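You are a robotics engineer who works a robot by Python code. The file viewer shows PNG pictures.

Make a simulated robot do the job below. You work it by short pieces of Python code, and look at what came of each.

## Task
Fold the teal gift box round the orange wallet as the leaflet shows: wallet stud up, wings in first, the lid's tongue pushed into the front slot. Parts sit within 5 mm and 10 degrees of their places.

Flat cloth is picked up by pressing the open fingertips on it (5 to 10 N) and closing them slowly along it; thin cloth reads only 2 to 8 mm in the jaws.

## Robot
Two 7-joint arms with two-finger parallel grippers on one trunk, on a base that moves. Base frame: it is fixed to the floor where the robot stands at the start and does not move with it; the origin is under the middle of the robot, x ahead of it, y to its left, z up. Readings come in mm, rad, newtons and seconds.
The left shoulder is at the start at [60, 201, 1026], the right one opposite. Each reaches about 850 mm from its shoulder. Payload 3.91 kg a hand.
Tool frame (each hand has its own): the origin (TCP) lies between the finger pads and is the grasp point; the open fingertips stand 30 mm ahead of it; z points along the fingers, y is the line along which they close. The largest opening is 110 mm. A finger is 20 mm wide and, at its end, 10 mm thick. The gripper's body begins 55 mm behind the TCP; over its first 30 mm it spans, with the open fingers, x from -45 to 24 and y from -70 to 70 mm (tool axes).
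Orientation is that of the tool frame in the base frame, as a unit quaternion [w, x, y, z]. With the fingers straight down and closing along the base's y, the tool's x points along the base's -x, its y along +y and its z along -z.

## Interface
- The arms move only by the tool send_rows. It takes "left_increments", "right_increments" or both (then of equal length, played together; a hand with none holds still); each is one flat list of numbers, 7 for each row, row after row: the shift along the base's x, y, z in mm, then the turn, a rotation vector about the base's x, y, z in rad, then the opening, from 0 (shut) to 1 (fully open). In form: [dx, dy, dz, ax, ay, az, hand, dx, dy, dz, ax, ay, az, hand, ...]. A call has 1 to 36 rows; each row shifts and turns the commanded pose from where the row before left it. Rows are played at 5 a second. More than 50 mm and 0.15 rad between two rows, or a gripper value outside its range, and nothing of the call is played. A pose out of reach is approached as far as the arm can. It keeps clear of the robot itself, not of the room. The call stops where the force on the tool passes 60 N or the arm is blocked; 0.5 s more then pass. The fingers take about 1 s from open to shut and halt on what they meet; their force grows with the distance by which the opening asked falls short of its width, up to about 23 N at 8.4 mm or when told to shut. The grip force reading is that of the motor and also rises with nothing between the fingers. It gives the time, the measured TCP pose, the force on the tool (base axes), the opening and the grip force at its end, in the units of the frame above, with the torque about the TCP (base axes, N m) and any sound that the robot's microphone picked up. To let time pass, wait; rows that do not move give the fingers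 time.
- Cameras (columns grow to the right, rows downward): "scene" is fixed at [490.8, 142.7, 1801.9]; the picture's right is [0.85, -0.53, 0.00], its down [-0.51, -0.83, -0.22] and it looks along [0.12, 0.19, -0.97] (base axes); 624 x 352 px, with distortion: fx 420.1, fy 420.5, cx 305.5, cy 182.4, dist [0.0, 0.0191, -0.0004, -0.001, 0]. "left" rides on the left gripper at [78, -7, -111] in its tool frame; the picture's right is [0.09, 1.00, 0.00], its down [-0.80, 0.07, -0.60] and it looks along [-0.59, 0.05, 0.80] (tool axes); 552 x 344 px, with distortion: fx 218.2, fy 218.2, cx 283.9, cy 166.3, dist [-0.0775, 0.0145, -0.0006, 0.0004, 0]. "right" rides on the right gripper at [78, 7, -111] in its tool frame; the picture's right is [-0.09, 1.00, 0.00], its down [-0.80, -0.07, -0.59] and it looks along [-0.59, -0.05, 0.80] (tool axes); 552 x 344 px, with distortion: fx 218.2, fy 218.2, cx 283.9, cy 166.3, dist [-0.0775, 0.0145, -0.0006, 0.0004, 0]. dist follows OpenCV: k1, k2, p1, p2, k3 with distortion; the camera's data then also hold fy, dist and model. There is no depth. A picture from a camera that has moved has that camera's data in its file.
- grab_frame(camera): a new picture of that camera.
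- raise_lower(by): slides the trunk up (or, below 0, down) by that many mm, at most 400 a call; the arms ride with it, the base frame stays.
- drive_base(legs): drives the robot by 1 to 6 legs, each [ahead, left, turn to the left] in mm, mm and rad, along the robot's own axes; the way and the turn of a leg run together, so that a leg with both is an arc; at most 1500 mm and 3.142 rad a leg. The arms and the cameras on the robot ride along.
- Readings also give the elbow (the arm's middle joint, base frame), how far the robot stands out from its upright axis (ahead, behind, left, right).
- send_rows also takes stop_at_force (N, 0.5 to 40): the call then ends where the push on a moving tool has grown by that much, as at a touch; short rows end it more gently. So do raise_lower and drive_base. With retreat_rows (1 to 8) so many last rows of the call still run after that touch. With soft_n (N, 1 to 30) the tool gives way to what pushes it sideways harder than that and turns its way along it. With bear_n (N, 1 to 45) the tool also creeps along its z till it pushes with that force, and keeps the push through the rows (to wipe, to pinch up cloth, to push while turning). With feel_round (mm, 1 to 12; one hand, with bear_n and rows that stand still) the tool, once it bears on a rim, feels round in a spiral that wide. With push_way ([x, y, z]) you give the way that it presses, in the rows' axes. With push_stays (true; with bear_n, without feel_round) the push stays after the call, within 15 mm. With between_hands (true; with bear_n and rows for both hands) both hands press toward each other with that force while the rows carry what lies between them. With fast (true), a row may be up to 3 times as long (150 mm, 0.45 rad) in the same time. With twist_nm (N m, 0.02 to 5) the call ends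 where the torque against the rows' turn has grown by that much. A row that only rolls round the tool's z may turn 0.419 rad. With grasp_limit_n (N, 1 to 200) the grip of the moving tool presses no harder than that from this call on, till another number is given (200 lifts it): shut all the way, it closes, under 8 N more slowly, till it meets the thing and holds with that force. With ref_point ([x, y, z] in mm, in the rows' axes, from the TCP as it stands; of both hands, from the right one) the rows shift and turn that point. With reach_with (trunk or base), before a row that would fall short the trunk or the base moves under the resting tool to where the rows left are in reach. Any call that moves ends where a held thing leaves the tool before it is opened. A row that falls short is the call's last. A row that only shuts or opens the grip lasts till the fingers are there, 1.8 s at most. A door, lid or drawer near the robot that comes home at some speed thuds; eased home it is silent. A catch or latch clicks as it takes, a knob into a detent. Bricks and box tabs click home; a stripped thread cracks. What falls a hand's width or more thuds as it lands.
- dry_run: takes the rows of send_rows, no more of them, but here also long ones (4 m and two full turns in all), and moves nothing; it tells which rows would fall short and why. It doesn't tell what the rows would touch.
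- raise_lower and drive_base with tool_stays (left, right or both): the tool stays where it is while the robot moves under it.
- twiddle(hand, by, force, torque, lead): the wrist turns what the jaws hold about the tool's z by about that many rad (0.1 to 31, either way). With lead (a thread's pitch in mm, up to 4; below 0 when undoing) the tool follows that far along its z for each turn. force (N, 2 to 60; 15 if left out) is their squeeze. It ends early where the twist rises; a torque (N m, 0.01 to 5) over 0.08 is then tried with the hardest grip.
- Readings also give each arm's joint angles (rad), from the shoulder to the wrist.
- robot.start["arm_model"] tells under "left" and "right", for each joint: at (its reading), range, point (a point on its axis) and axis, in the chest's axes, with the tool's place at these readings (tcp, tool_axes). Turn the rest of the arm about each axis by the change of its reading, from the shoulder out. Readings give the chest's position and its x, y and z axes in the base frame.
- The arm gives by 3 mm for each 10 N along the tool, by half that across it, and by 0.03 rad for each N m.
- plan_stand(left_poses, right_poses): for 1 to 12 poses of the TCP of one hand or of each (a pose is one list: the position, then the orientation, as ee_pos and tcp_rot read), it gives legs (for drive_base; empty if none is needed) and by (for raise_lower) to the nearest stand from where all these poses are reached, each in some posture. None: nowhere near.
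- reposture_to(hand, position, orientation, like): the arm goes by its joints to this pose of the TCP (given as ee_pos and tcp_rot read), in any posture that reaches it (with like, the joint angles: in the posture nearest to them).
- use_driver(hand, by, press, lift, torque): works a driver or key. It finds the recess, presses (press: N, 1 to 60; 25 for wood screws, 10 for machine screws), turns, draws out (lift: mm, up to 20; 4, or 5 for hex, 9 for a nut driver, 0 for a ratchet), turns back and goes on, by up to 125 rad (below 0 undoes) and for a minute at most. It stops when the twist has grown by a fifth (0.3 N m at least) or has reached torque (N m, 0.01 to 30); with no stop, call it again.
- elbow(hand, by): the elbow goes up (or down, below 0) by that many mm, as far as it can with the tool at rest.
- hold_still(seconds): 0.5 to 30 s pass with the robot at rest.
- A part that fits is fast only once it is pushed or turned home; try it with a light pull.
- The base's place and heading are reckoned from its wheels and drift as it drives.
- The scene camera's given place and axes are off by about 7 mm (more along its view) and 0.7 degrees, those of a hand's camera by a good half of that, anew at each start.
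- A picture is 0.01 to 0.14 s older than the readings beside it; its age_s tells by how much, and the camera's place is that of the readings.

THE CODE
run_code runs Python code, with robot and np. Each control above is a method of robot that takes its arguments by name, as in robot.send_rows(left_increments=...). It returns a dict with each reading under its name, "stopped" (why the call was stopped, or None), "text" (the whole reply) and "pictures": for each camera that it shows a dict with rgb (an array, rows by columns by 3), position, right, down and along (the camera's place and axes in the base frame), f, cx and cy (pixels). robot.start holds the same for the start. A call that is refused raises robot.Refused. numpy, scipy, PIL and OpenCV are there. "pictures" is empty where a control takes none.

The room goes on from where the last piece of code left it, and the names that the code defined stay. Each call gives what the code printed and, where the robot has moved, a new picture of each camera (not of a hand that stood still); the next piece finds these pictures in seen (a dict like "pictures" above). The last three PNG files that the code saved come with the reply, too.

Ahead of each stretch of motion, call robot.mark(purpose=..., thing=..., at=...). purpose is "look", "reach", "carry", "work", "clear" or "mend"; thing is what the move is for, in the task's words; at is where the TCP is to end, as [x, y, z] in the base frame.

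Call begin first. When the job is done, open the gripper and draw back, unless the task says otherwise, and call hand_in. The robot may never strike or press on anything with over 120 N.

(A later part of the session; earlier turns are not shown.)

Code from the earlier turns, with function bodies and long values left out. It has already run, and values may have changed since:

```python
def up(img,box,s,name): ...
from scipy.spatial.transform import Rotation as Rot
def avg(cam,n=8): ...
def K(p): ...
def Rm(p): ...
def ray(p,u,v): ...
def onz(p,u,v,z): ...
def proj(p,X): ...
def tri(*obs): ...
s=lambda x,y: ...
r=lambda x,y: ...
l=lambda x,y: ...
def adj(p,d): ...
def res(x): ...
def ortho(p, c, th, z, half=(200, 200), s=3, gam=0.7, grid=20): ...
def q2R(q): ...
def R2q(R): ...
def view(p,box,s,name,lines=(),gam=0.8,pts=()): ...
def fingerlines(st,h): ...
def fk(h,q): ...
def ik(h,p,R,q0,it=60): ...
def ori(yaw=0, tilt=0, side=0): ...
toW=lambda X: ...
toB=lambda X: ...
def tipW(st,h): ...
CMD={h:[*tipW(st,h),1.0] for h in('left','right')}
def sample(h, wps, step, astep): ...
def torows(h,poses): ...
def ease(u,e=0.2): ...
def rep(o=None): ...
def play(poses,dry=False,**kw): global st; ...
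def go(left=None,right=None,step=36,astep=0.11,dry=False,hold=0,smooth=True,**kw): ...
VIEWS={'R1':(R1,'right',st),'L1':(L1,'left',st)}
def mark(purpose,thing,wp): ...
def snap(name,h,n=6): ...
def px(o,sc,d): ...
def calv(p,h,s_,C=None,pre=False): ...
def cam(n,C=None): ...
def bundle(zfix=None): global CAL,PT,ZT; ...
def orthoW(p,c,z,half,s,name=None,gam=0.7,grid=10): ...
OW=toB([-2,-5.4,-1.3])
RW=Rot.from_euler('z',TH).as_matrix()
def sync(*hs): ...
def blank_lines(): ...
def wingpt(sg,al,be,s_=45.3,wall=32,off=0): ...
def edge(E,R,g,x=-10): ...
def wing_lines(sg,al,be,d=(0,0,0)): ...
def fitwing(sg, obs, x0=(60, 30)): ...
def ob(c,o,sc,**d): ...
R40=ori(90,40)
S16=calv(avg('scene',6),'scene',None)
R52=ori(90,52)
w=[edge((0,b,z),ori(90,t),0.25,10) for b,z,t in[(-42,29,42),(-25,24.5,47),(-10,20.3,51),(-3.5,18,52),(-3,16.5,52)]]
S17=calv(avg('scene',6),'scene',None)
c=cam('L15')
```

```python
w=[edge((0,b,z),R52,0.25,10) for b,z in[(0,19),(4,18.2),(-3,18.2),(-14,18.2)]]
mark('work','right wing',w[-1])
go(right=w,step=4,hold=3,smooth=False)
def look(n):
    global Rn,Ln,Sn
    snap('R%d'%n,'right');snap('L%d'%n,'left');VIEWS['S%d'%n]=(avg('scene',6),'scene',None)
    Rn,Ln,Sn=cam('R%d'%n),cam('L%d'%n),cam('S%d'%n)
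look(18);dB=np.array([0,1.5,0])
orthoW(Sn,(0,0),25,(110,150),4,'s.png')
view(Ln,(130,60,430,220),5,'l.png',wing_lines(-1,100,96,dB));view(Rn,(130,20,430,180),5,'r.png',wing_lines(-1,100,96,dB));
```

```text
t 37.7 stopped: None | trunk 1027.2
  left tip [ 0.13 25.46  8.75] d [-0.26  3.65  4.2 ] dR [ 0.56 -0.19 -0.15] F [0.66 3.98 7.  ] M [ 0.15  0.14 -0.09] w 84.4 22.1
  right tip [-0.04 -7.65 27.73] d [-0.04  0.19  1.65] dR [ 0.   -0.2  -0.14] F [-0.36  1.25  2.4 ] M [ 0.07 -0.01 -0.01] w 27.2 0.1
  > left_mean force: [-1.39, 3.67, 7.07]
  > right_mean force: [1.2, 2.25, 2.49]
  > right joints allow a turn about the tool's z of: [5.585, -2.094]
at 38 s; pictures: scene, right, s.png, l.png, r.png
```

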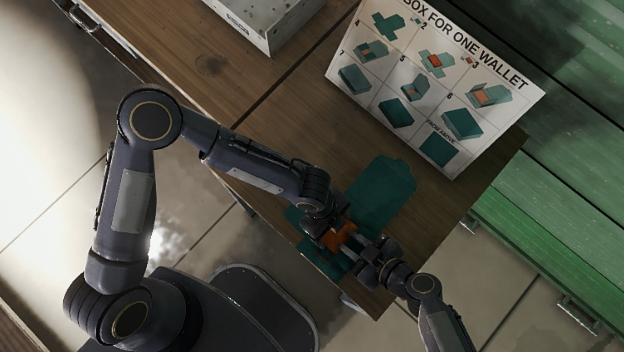

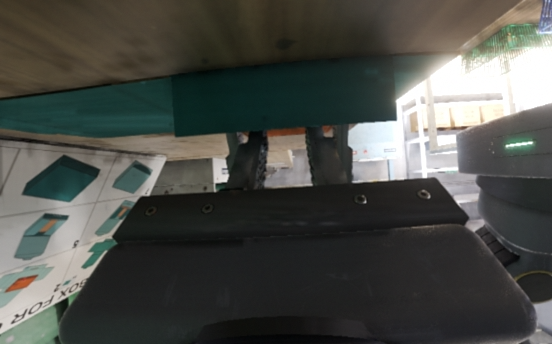

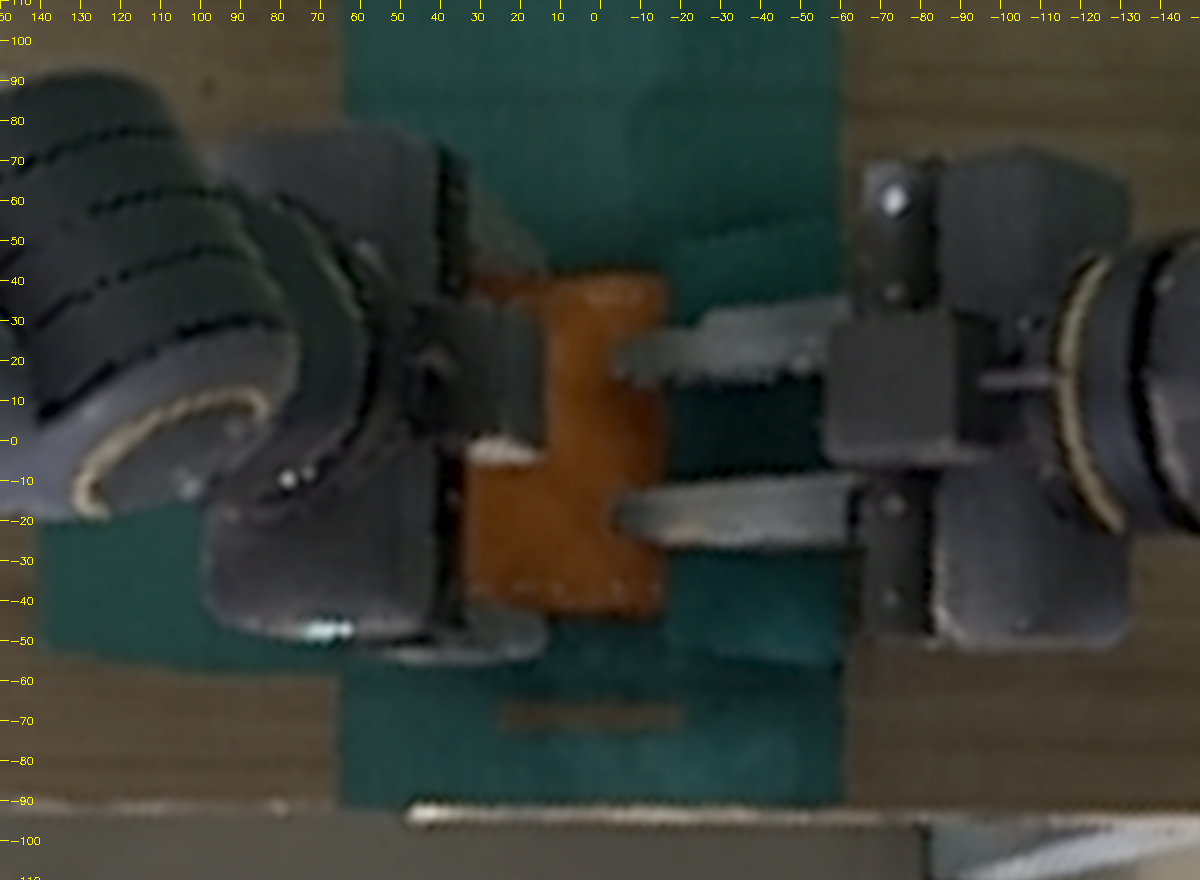

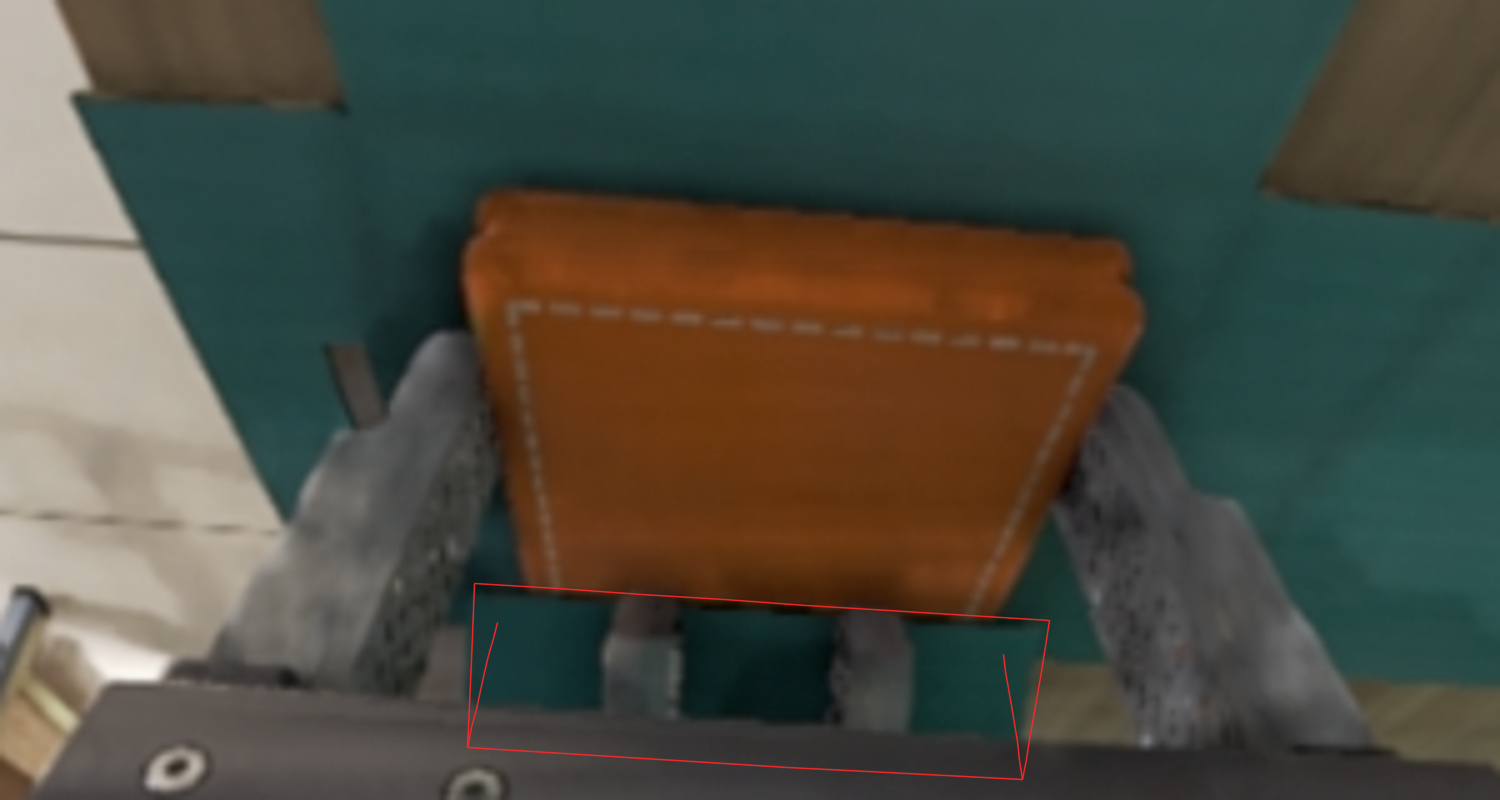

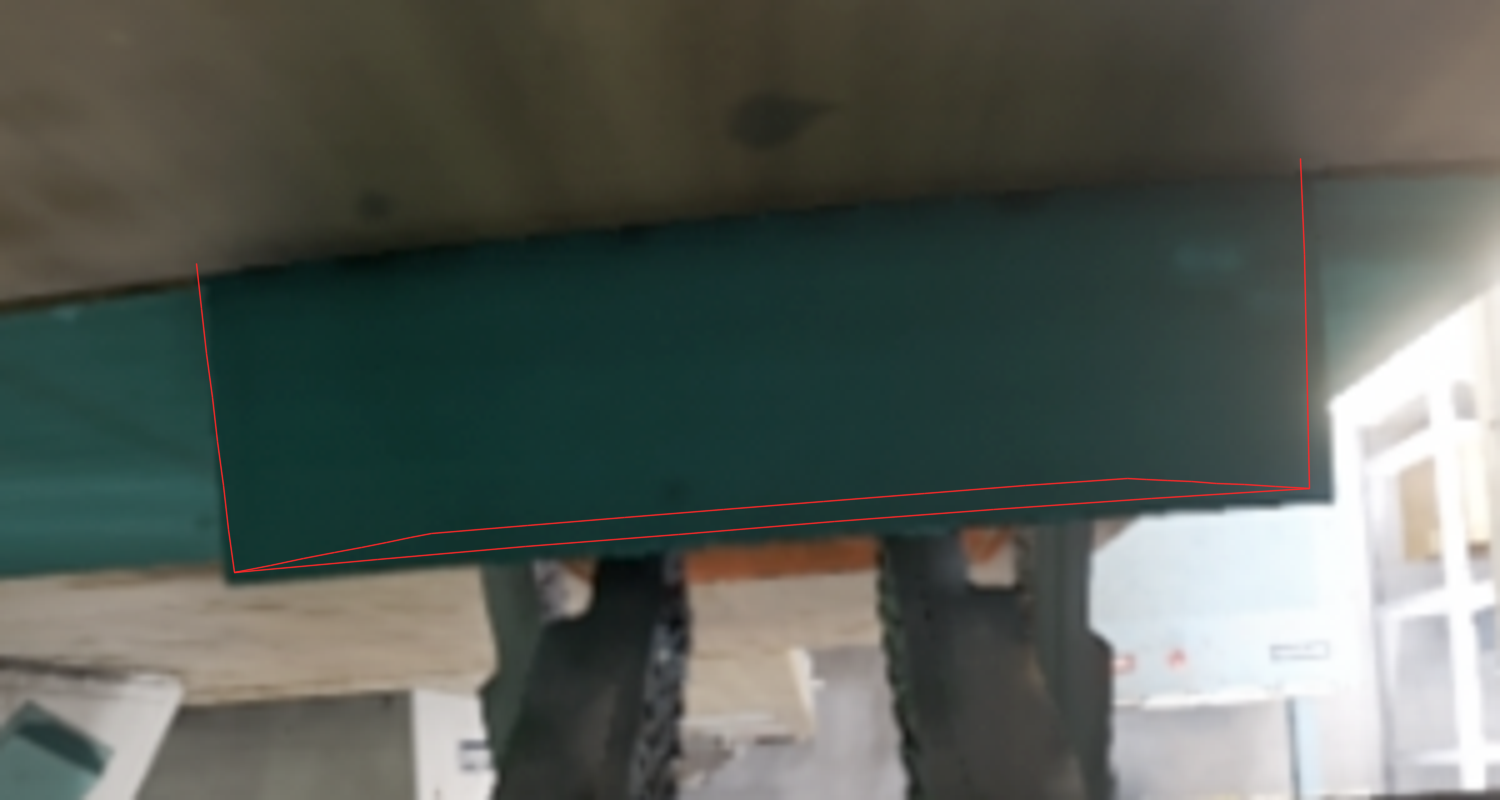

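```python
w=[edge((0,b,z),R52,0.25,10) for b,z in[(-22,18.2),(-23,16.6)]]
mark('work','right wing',w[-1])
go(right=w,step=3.5,smooth=False,hold=1)
pL,RL,_=CMD['left'];pL=pL+[0,2.5,2.5]
Rl=ori(-90,-2)
mark('clear','orange wallet',(pL+[0,12,30],RL))
play({'left':[(pL,RL,0.8),(pL,RL,0.9),(pL,RL,0.92)]})
w=[(pL+[0,12,30],RL,0.92),((0,90,42),ori(-90,10),0.7),((0,158,22),Rl,0.5),((0,159,8),Rl,0.5)]
mark('reach','left wing',w[-1])
go(left=w,step=22,hold=2)
look(19)
orthoW(Sn,(0,0),18,(110,170),4,'s.png')
orthoW(Ln,(0,130),0.6,(75,50),6,'o.png');view(Rn,(130,20,430,180),5,'r.png',wing_lines(-1,84,113,dB));
```

```text
t 38.6 stopped: None | trunk 1027.4
  left tip [ 0.1  25.36  8.75] d [-0.29  3.56  4.2 ] dR [ 0.56 -0.19 -0.15] F [1.01 2.   7.  ] M [ 0.18  0.16 -0.12] w 84.4 22.3
  right tip [ -1.44 -15.15  26.28] d [-1.44  1.7   1.8 ] dR [ 0.36 -0.26 -0.13] F [0.94 4.94 7.6 ] M [ 0.31  0.02 -0.08] w 27.2 0.1
  > right joints allow a turn about the tool's z of: [5.585, -2.094]
t 39.5 stopped: None | trunk 1027.2
  left tip [ 0.98 25.52  8.35] d [0.59 1.21 1.3 ] dR [ 0.56 -0.19 -0.15] F [0.54 0.05 0.9 ] M [ 0.   -0.02  0.05] w 99.2 0.1
  right tip [ -1.39 -15.68  26.18] d [-1.39  1.16  1.7 ] dR [ 0.36 -0.26 -0.13] F [0.83 5.28 7.9 ] M [ 0.22  0.05 -0.07] w 27.2 0.1
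  > left_mean force: [0.16, 0.25, -0.02]
  > right_mean force: [-0.48, 5.31, 7.11]
  > left joints allow a turn about the tool's z of: [2.618, -5.236]
t 41.6 stopped: None | trunk 1026.8
  left tip [ -0.23 159.09  10.23] d [-0.23  0.09  2.23] dR [ 0.31 -0.42 -0.09] F [-0.54  0.99 -0.5 ] M [0.   0.   0.01] w 54.4 0.1
  right tip [ -1.29 -14.98  25.68] d [-1.29  1.86  1.2 ] dR [ 0.36 -0.26 -0.13] F [0.59 3.06 7.2 ] M [ 0.24  0.06 -0.05] w 27.2 0.0
  > left_mean force: [0.71, -0.03, 0.05]
  > right_mean force: [-0.45, 3.77, 7.62]
  > left joints allow a turn about the tool's z of: [2.443, -5.236]
at 42 s; pictures: scene, right, left, s.png, o.png, r.png
```

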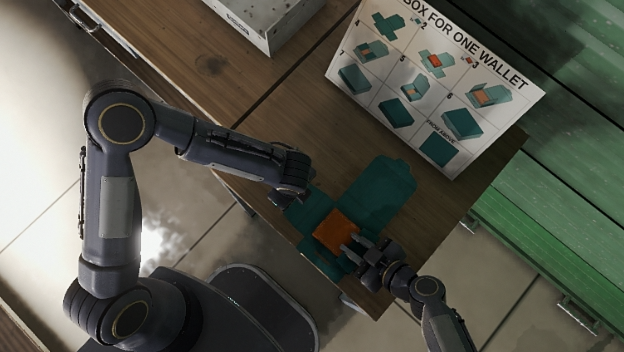

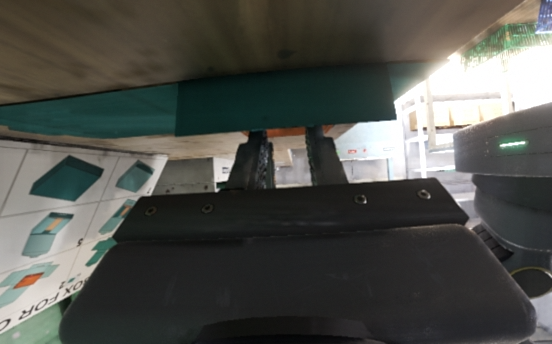

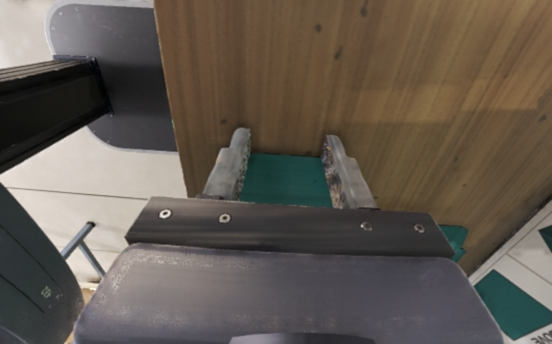

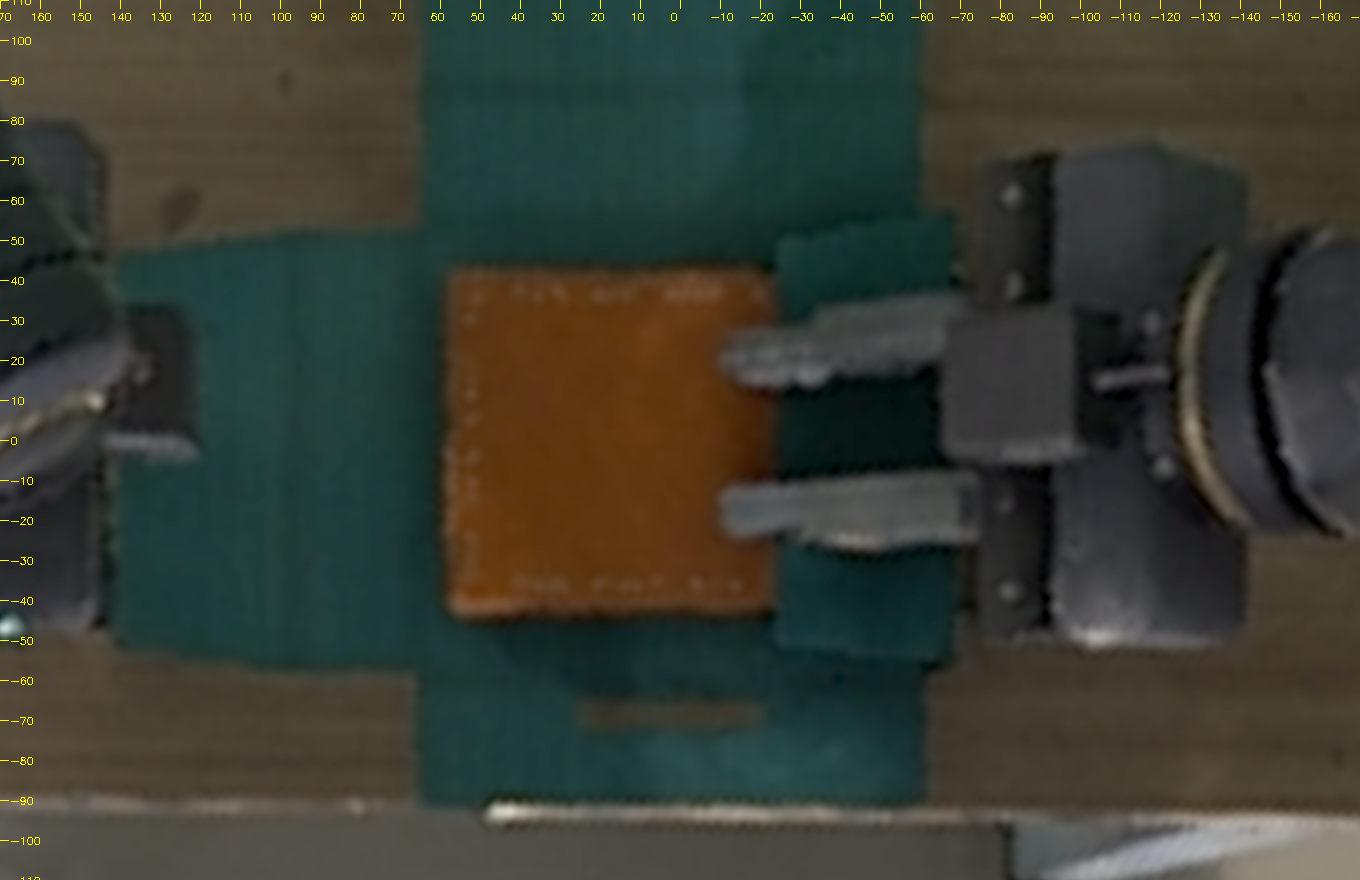

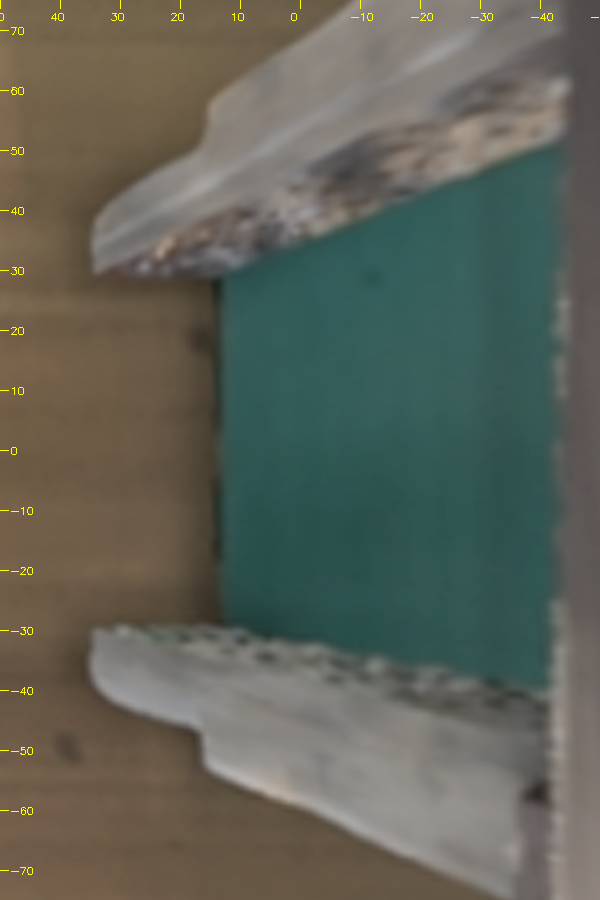

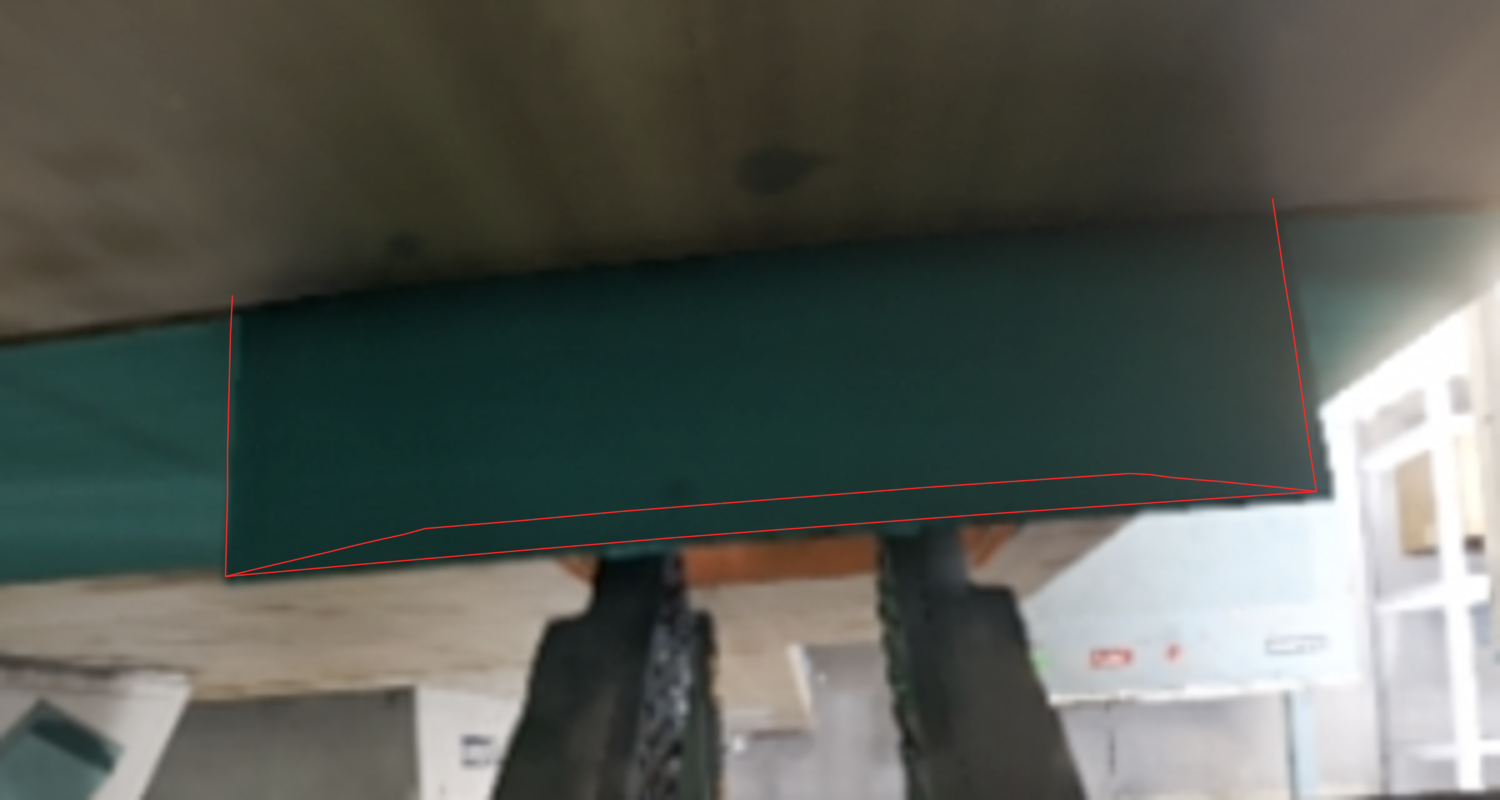

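```python
dB=np.array([0,2.,0])
sync('left')
w=[((0,156,3.5),Rl,0.5),((0,155.3,0.2),Rl,0.5),((0,151.8,0.4),Rl,0.5)]
mark('reach','left wing',w[-1])
go(left=w,step=2.2,hold=3)
look(20)
view(Ln,(200,100,380,200),7,'l.png');
```

```text
t 43.7 stopped: None | trunk 1026.8
  left tip [  0.94 156.11   2.32] d [0.94 4.31 1.92] dR [0.22 0.09 0.01] F [0.32 4.6  6.7 ] M [ 0.09  0.13 -0.07] w 54.7 0.1
  right tip [ -1.34 -15.11  25.64] d [-1.34  1.73  1.16] dR [ 0.27 -0.13 -0.18] F [0.58 2.65 7.2 ] M [ 0.21  0.06 -0.07] w 27.2 0.1
  > left_mean force: [-1.44, 4.66, 5.31]
  > right_mean force: [-0.39, 2.93, 7.96]
  > left joints allow a turn about the tool's z of: [2.443, -5.236]
at 44 s; pictures: scene, left, l.png
```

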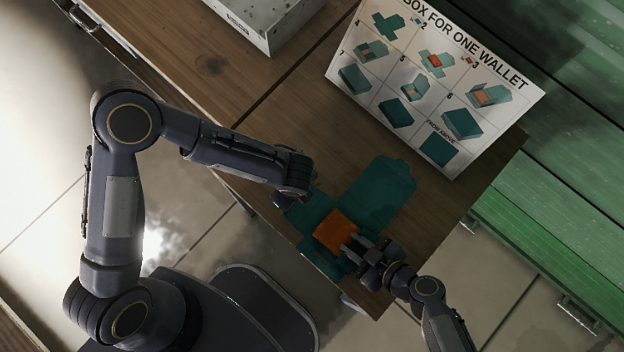

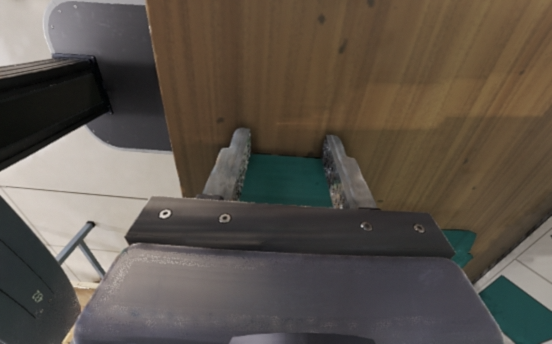

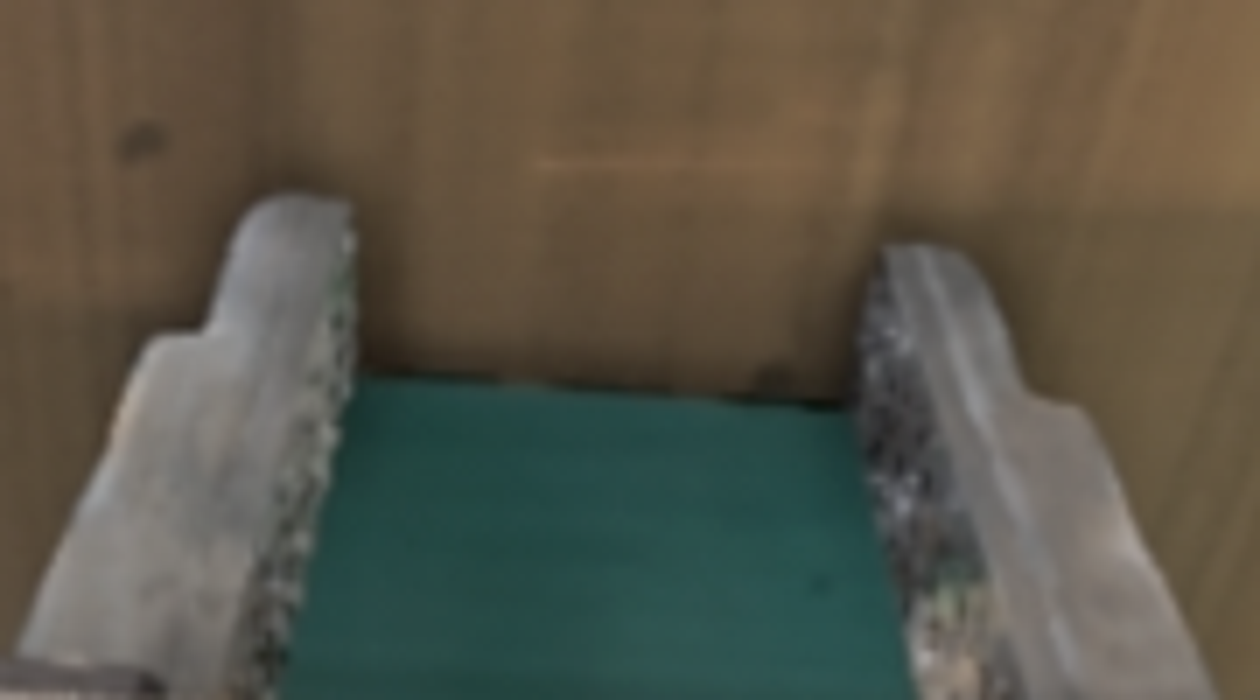

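```python
def gap(n,u,v):
    p_,h,s_=VIEWS[n];t,R=tipW(s_,h);E=t-10*R[:,0];X=toW(onz(cam(n),u,v,OW[2]+E[2]+0.6));return float((E-X)@R[:,0])
f=lambda x,y:(200+x/7-.5,100+y/7-.5)
print(gap('R8',*f(610,329)),gap('R9',*f(610,310)),gap('L20',*f(400,372)),gap('L20',*f(820,403)))
```

```text
0.4832970864150818 0.20377360612582007 2.051194206134874 1.9935532180280016
at 44 s; pictures: none, as the robot has not moved
```

```python
for n,(p_,h,s_) in VIEWS.items():
    if h=='scene':continue
    R=q2R(s_[h+'_tcp_rot']);print(n,(p_['position']-np.array(s_[h+'_ee_pos']))@R,(Rm(p_)@R)[2].round(4)*100)
```

```text
R1 [  78.95    5.87 -112.46] [-59.41  -5.2   80.27]
L1 [  78.21   -6.87 -112.56] [-58.98   5.37  80.58]
R2 [  77.93    6.45 -110.83] [-59.47  -5.16  80.24]
L2 [  77.65   -8.24 -112.65] [-59.19   5.13  80.43]
R0 [  78.04    6.42 -111.56] [-59.37  -4.97  80.32]
L0 [  78.12   -6.25 -112.22] [-59.22   5.44  80.4 ]
L3 [  77.55   -6.98 -112.  ] [-59.32   5.45  80.33]
L4 [  79.84   -7.11 -112.56] [-59.21   5.22  80.43]
L5 [  77.4    -5.68 -111.48] [-59.21   5.23  80.41]
R5 [  78.44    6.49 -110.03] [-59.53  -5.02  80.19]
L6 [  77.82   -7.11 -113.12] [-59.3    5.23  80.35]
L7 [  78.23   -5.9  -111.92] [-59.26   5.28  80.37]
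R7 [  78.14    7.53 -112.04] [-59.17  -5.34  80.43]
R8 [  78.81    7.43 -110.44] [-59.17  -5.4   80.44]
R9 [  78.67    6.37 -113.42] [-59.25  -5.1   80.4 ]
R10 [  79.55    7.38 -111.39] [-59.14  -4.99  80.48]
L10 [  78.17   -5.8  -112.01] [-59.22   5.27  80.41]
R11 [  80.77    5.7  -111.55] [-59.09  -5.22  80.51]
R12 [  77.21    6.58 -109.49] [-59.02  -5.19  80.55]
R13 [  78.6     6.52 -111.69] [-59.14  -5.27  80.47]
R14 [  79.71    6.04 -112.17] [-59.17  -5.08  80.47]
R15 [  78.76    7.26 -110.98] [-59.04  -5.14  80.54]
L15 [  78.16   -5.52 -112.  ] [-59.2    5.02  80.43]
R16 [  79.3     7.96 -111.97] [-59.16  -5.37  80.43]
L16 [  78.21   -5.79 -111.95] [-59.23   5.21  80.4 ]
R17 [  79.64    5.62 -112.27] [-59.15  -5.34  80.45]
L17 [  77.36   -7.07 -111.07] [-59.33   5.32  80.31]
R18 [  79.4     7.58 -112.23] [-59.26  -5.4   80.36]
L18 [  76.76   -5.94 -111.49] [-59.5    5.22  80.21]
R19 [  77.83    6.11 -113.41] [-59.28  -5.21  80.37]
L19 [  78.45   -6.39 -112.37] [-59.2    5.1   80.43]
R20 [  77.94    6.02 -113.34] [-59.34  -5.15  80.33]
L20 [  76.58   -7.47 -112.8 ] [-59.18   5.41  80.43]
at 44 s; pictures: none, as the robot has not moved
```

```python
MNT={}
for h in('left','right'):
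    V_=[(p_,q2R(s_[h+'_tcp_rot']),np.array(s_[h+'_ee_pos'])) for p_,hh,s_ in VIEWS.values() if hh==h]
    MNT[h]=(np.mean([(p_['position']-t)@R for p_,R,t in V_],0),Rot.from_matrix([R.T@Rm(p_).T for p_,R,t in V_]).mean().as_matrix());print(MNT[h][0])
def tool(n):
    p_,h,s_=VIEWS[n];R1_=q2R(s_[h+'_tcp_rot']);R2_=Rm(p_).T@MNT[h][1].T
    R=Rot.from_matrix([R1_,R2_]).mean().as_matrix();return (np.array(s_[h+'_ee_pos'])+p_['position']-R2_@MNT[h][0])/2,R
def cam(n,C=None):
    p_,h,s_=VIEWS[n]
    if h!='scene':
        t,R=tool(n);p_=dict(p_);p_['position']=t+R@MNT[h][0];p_['right'],p_['down'],p_['along']=(R@MNT[h][1]).T
    return calv(p_,h,s_,C=C,pre=n in('R0','L0'))
def tipn(n):
    t,R=tool(n);R=RW.T@R;return toW(t)+30*R[:,2],R
def gap(n,u,v):
    t,R=tipn(n);E=t-10*R[:,0];X=toW(onz(cam(n),u,v,OW[2]+E[2]+0.6));return round(float((E-X)@R[:,0]),2)
print(gap('R8',*f(610,329)),gap('R9',*f(610,310)),gap('L20',*f(400,372)),gap('L20',*f(820,403)),tipn('L20')[0])
```

```text
[  77.9    -6.54 -112.15]
[  78.76    6.63 -111.74]
1.43 -0.9 0.48 0.41 [  0.61 155.5    2.61]
at 44 s; pictures: none, as the robot has not moved
```

```python
p0=CMD['left'][0].copy()+[0,-1.8,0]
p1=p0+[0,-0.2,1.5]
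poses=[(p0,Rl,0.5),(p1,Rl,0.5)]+[(p1+[0,-(45-np.sqrt(45**2-h*h)+min(0.5,h*0.1)),h],Rl,0.5) for h in(2,5,8,12,16,20,24)]
mark('work','left wing',poses[-1])
play({'left':poses})
look(21)
view(Ln,(200,100,380,200),7,'l.png');orthoW(Sn,(0,0),18,(110,170),4,'s.png');
```

```text
t 46.0 stopped: None | trunk 1026.8
  left tip [  1.19 146.43  25.53] d [ 1.19  4.06 -0.37] dR [ 0.38  0.07 -0.08] F [-0.52  4.22  2.5 ] M [ 0.07 -0.02 -0.02] w 54.4 0.2
  right tip [ -0.39 -16.09  27.27] d [-0.39  0.76  2.79] dR [ 0.08 -0.14 -0.11] F [ 0.68 -0.51  6.8 ] M [ 0.12  0.07 -0.01] w 27.2 0.1
  > left joints allow a turn about the tool's z of: [2.618, -5.236]
at 46 s; pictures: scene, left, l.png, s.png
```

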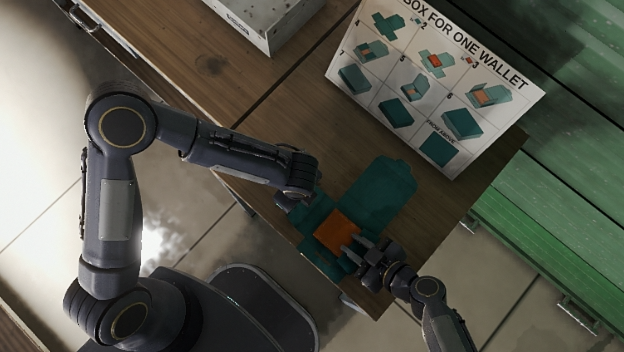

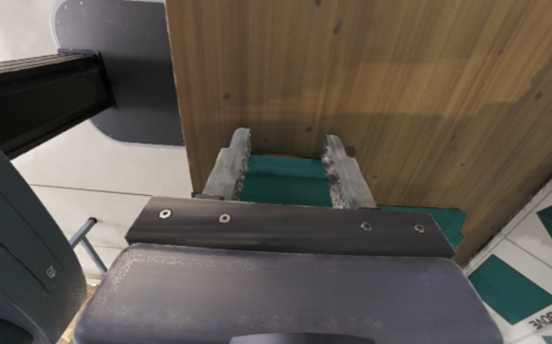

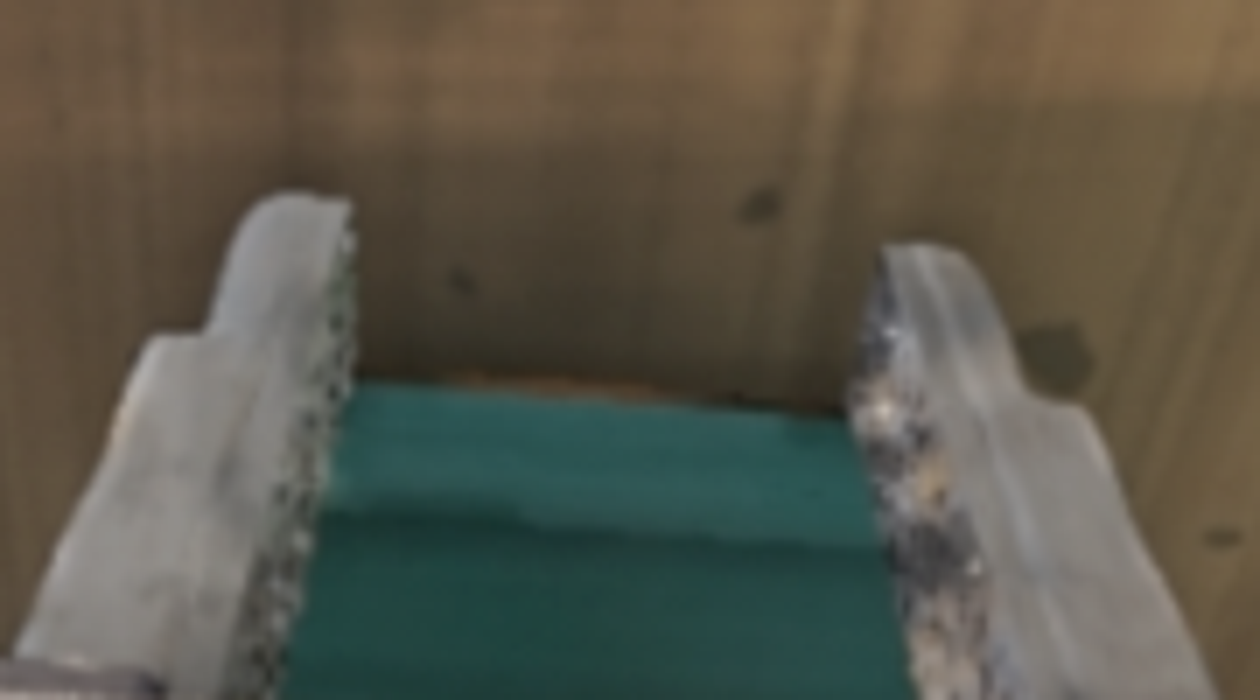

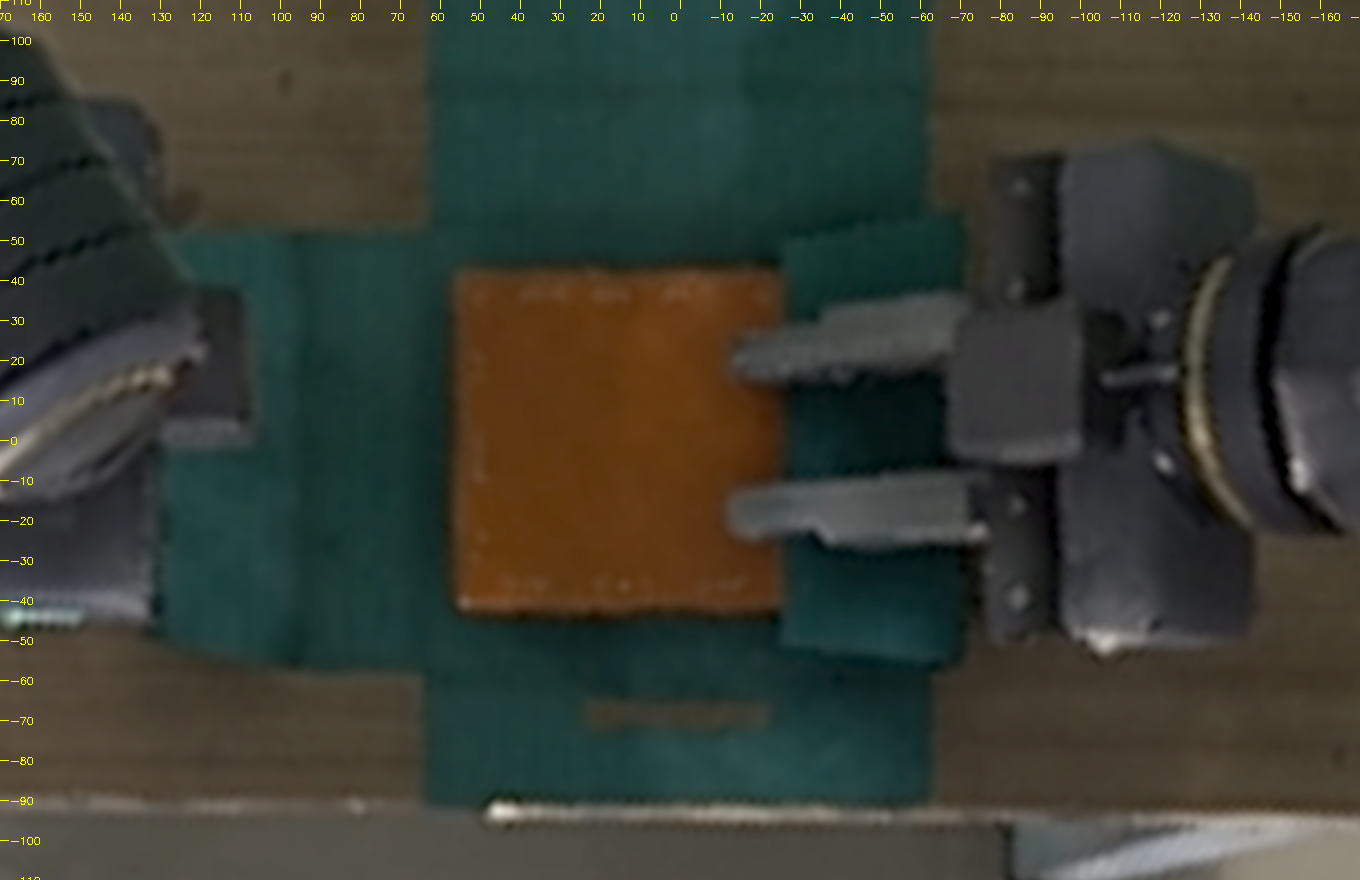

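```python
CMD['left'][0]=CMD['left'][0]+[0.8,2.3,-0.7];dB=np.array([0,0.5,0])
w=[edge(wingpt(1,al,be,off=.6)+[0,-0.5,-0.7],ori(-90,t),0.5) for al,be,t in[(8,38,0),(18,41,4),(30,43,10),(42,45,17),(54,47,24),(64,49,30)]]
w+=[edge((0,b,z),ori(-90,t),g_,10) for b,z,t,g_ in[(60,51,38,.5),(42,46,42,.55),(33,39,44,.57),(33,29.5,45,.57)]]
mark('work','left wing',w[-1])
go(left=w,step=9,astep=0.07,hold=2)
look(22)
view(Ln,(130,40,430,200),5,'l.png',wing_lines(1,114,72,dB));orthoW(Sn,(0,0),25,(110,170),4,'s.png');
```

```text
t 49.9 stopped: None | trunk 1026.4
  left tip [-1.07 25.95 37.2 ] d [-1.07  0.02  0.63] dR [ 0.22 -0.03 -0.13] F [-0.63  0.71  1.7 ] M [-0.02  0.06  0.02] w 62.7 0.0
  right tip [ -0.38 -16.02  27.35] d [-0.38  0.83  2.87] dR [ 0.3  -0.17 -0.09] F [ 0.74 -0.32  8.2 ] M [0.18 0.03 0.  ] w 27.2 0.0
  > left_mean force: [0.34, 0.31, 1.15]
  > right_mean force: [0.2, 0.07, 7.93]
  > left joints allow a turn about the tool's z of: [2.269, -5.411]
at 50 s; pictures: scene, left, l.png, s.png
```

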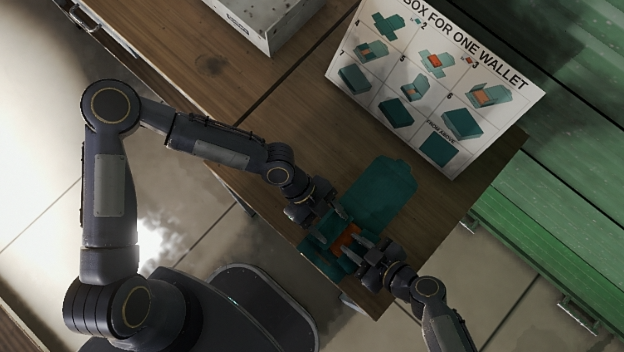

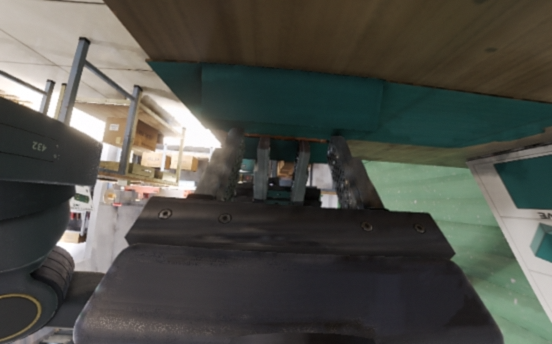

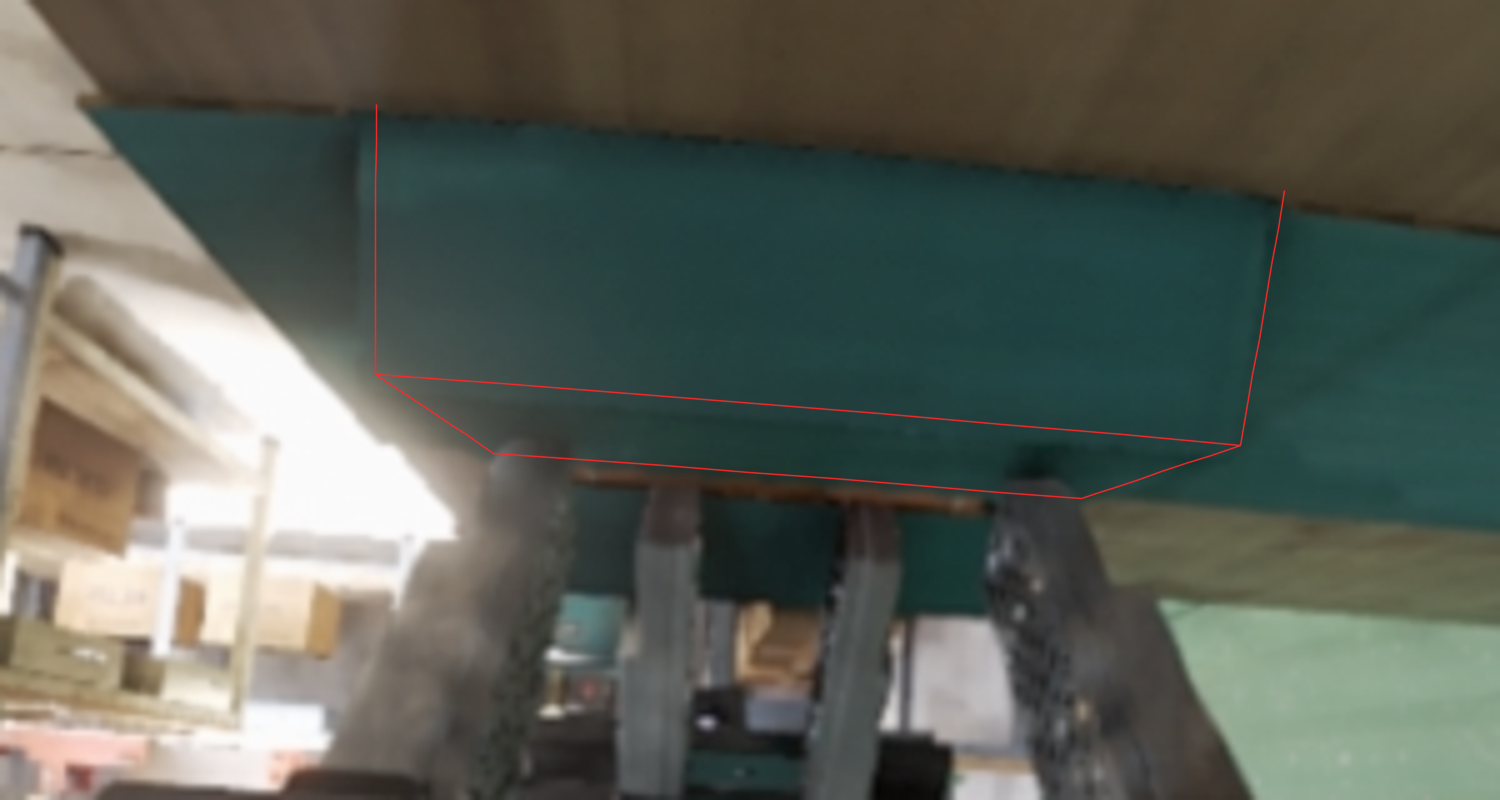

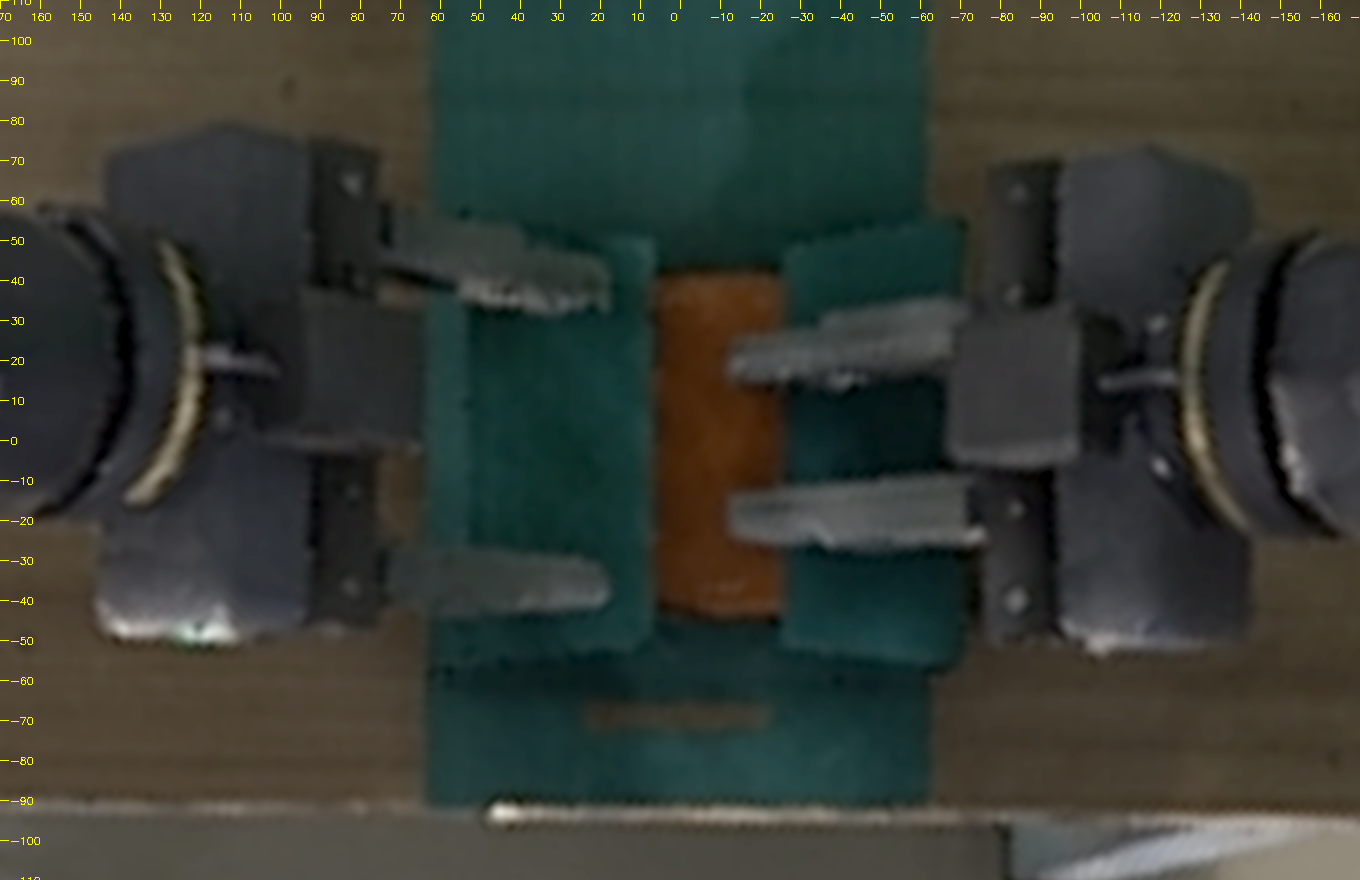

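```python
L52=ori(-90,52)
w=[edge((0.5,b,z),ori(-90,t),.57,10) for b,z,t in[(16,25,50),(6,21.8,52),(2,19.2,52),(9,18.4,52),(24.5,18.4,52)]]
mark('work','left wing',w[-1])
go(left=w,step=5,hold=2)
look(23)
view(Ln,(130,20,430,180),5,'l.png',wing_lines(1,84,113,dB));orthoW(Sn,(0,0),25,(110,170),4,'s.png');
```

```text
t 52.6 stopped: None | trunk 1026.4
  left tip [ 0.93 16.24 27.82] d [ 0.43 -2.1   1.54] dR [ 0.02  0.09 -0.36] F [-1.08 -0.83  2.5 ] M [-0.02 -0.05  0.01] w 63.1 0.4
  right tip [ -0.38 -16.02  27.35] d [-0.38  0.83  2.87] dR [ 0.3  -0.17 -0.09] F [-0.29  0.09  8.5 ] M [ 0.11  0.03 -0.03] w 27.2 0.0
  > left_mean force: [0.6, -0.19, 2.01]
  > right_mean force: [0.0, 0.16, 8.33]
  > left joints allow a turn about the tool's z of: [2.269, -5.585]
at 53 s; pictures: scene, left, l.png, s.png
```

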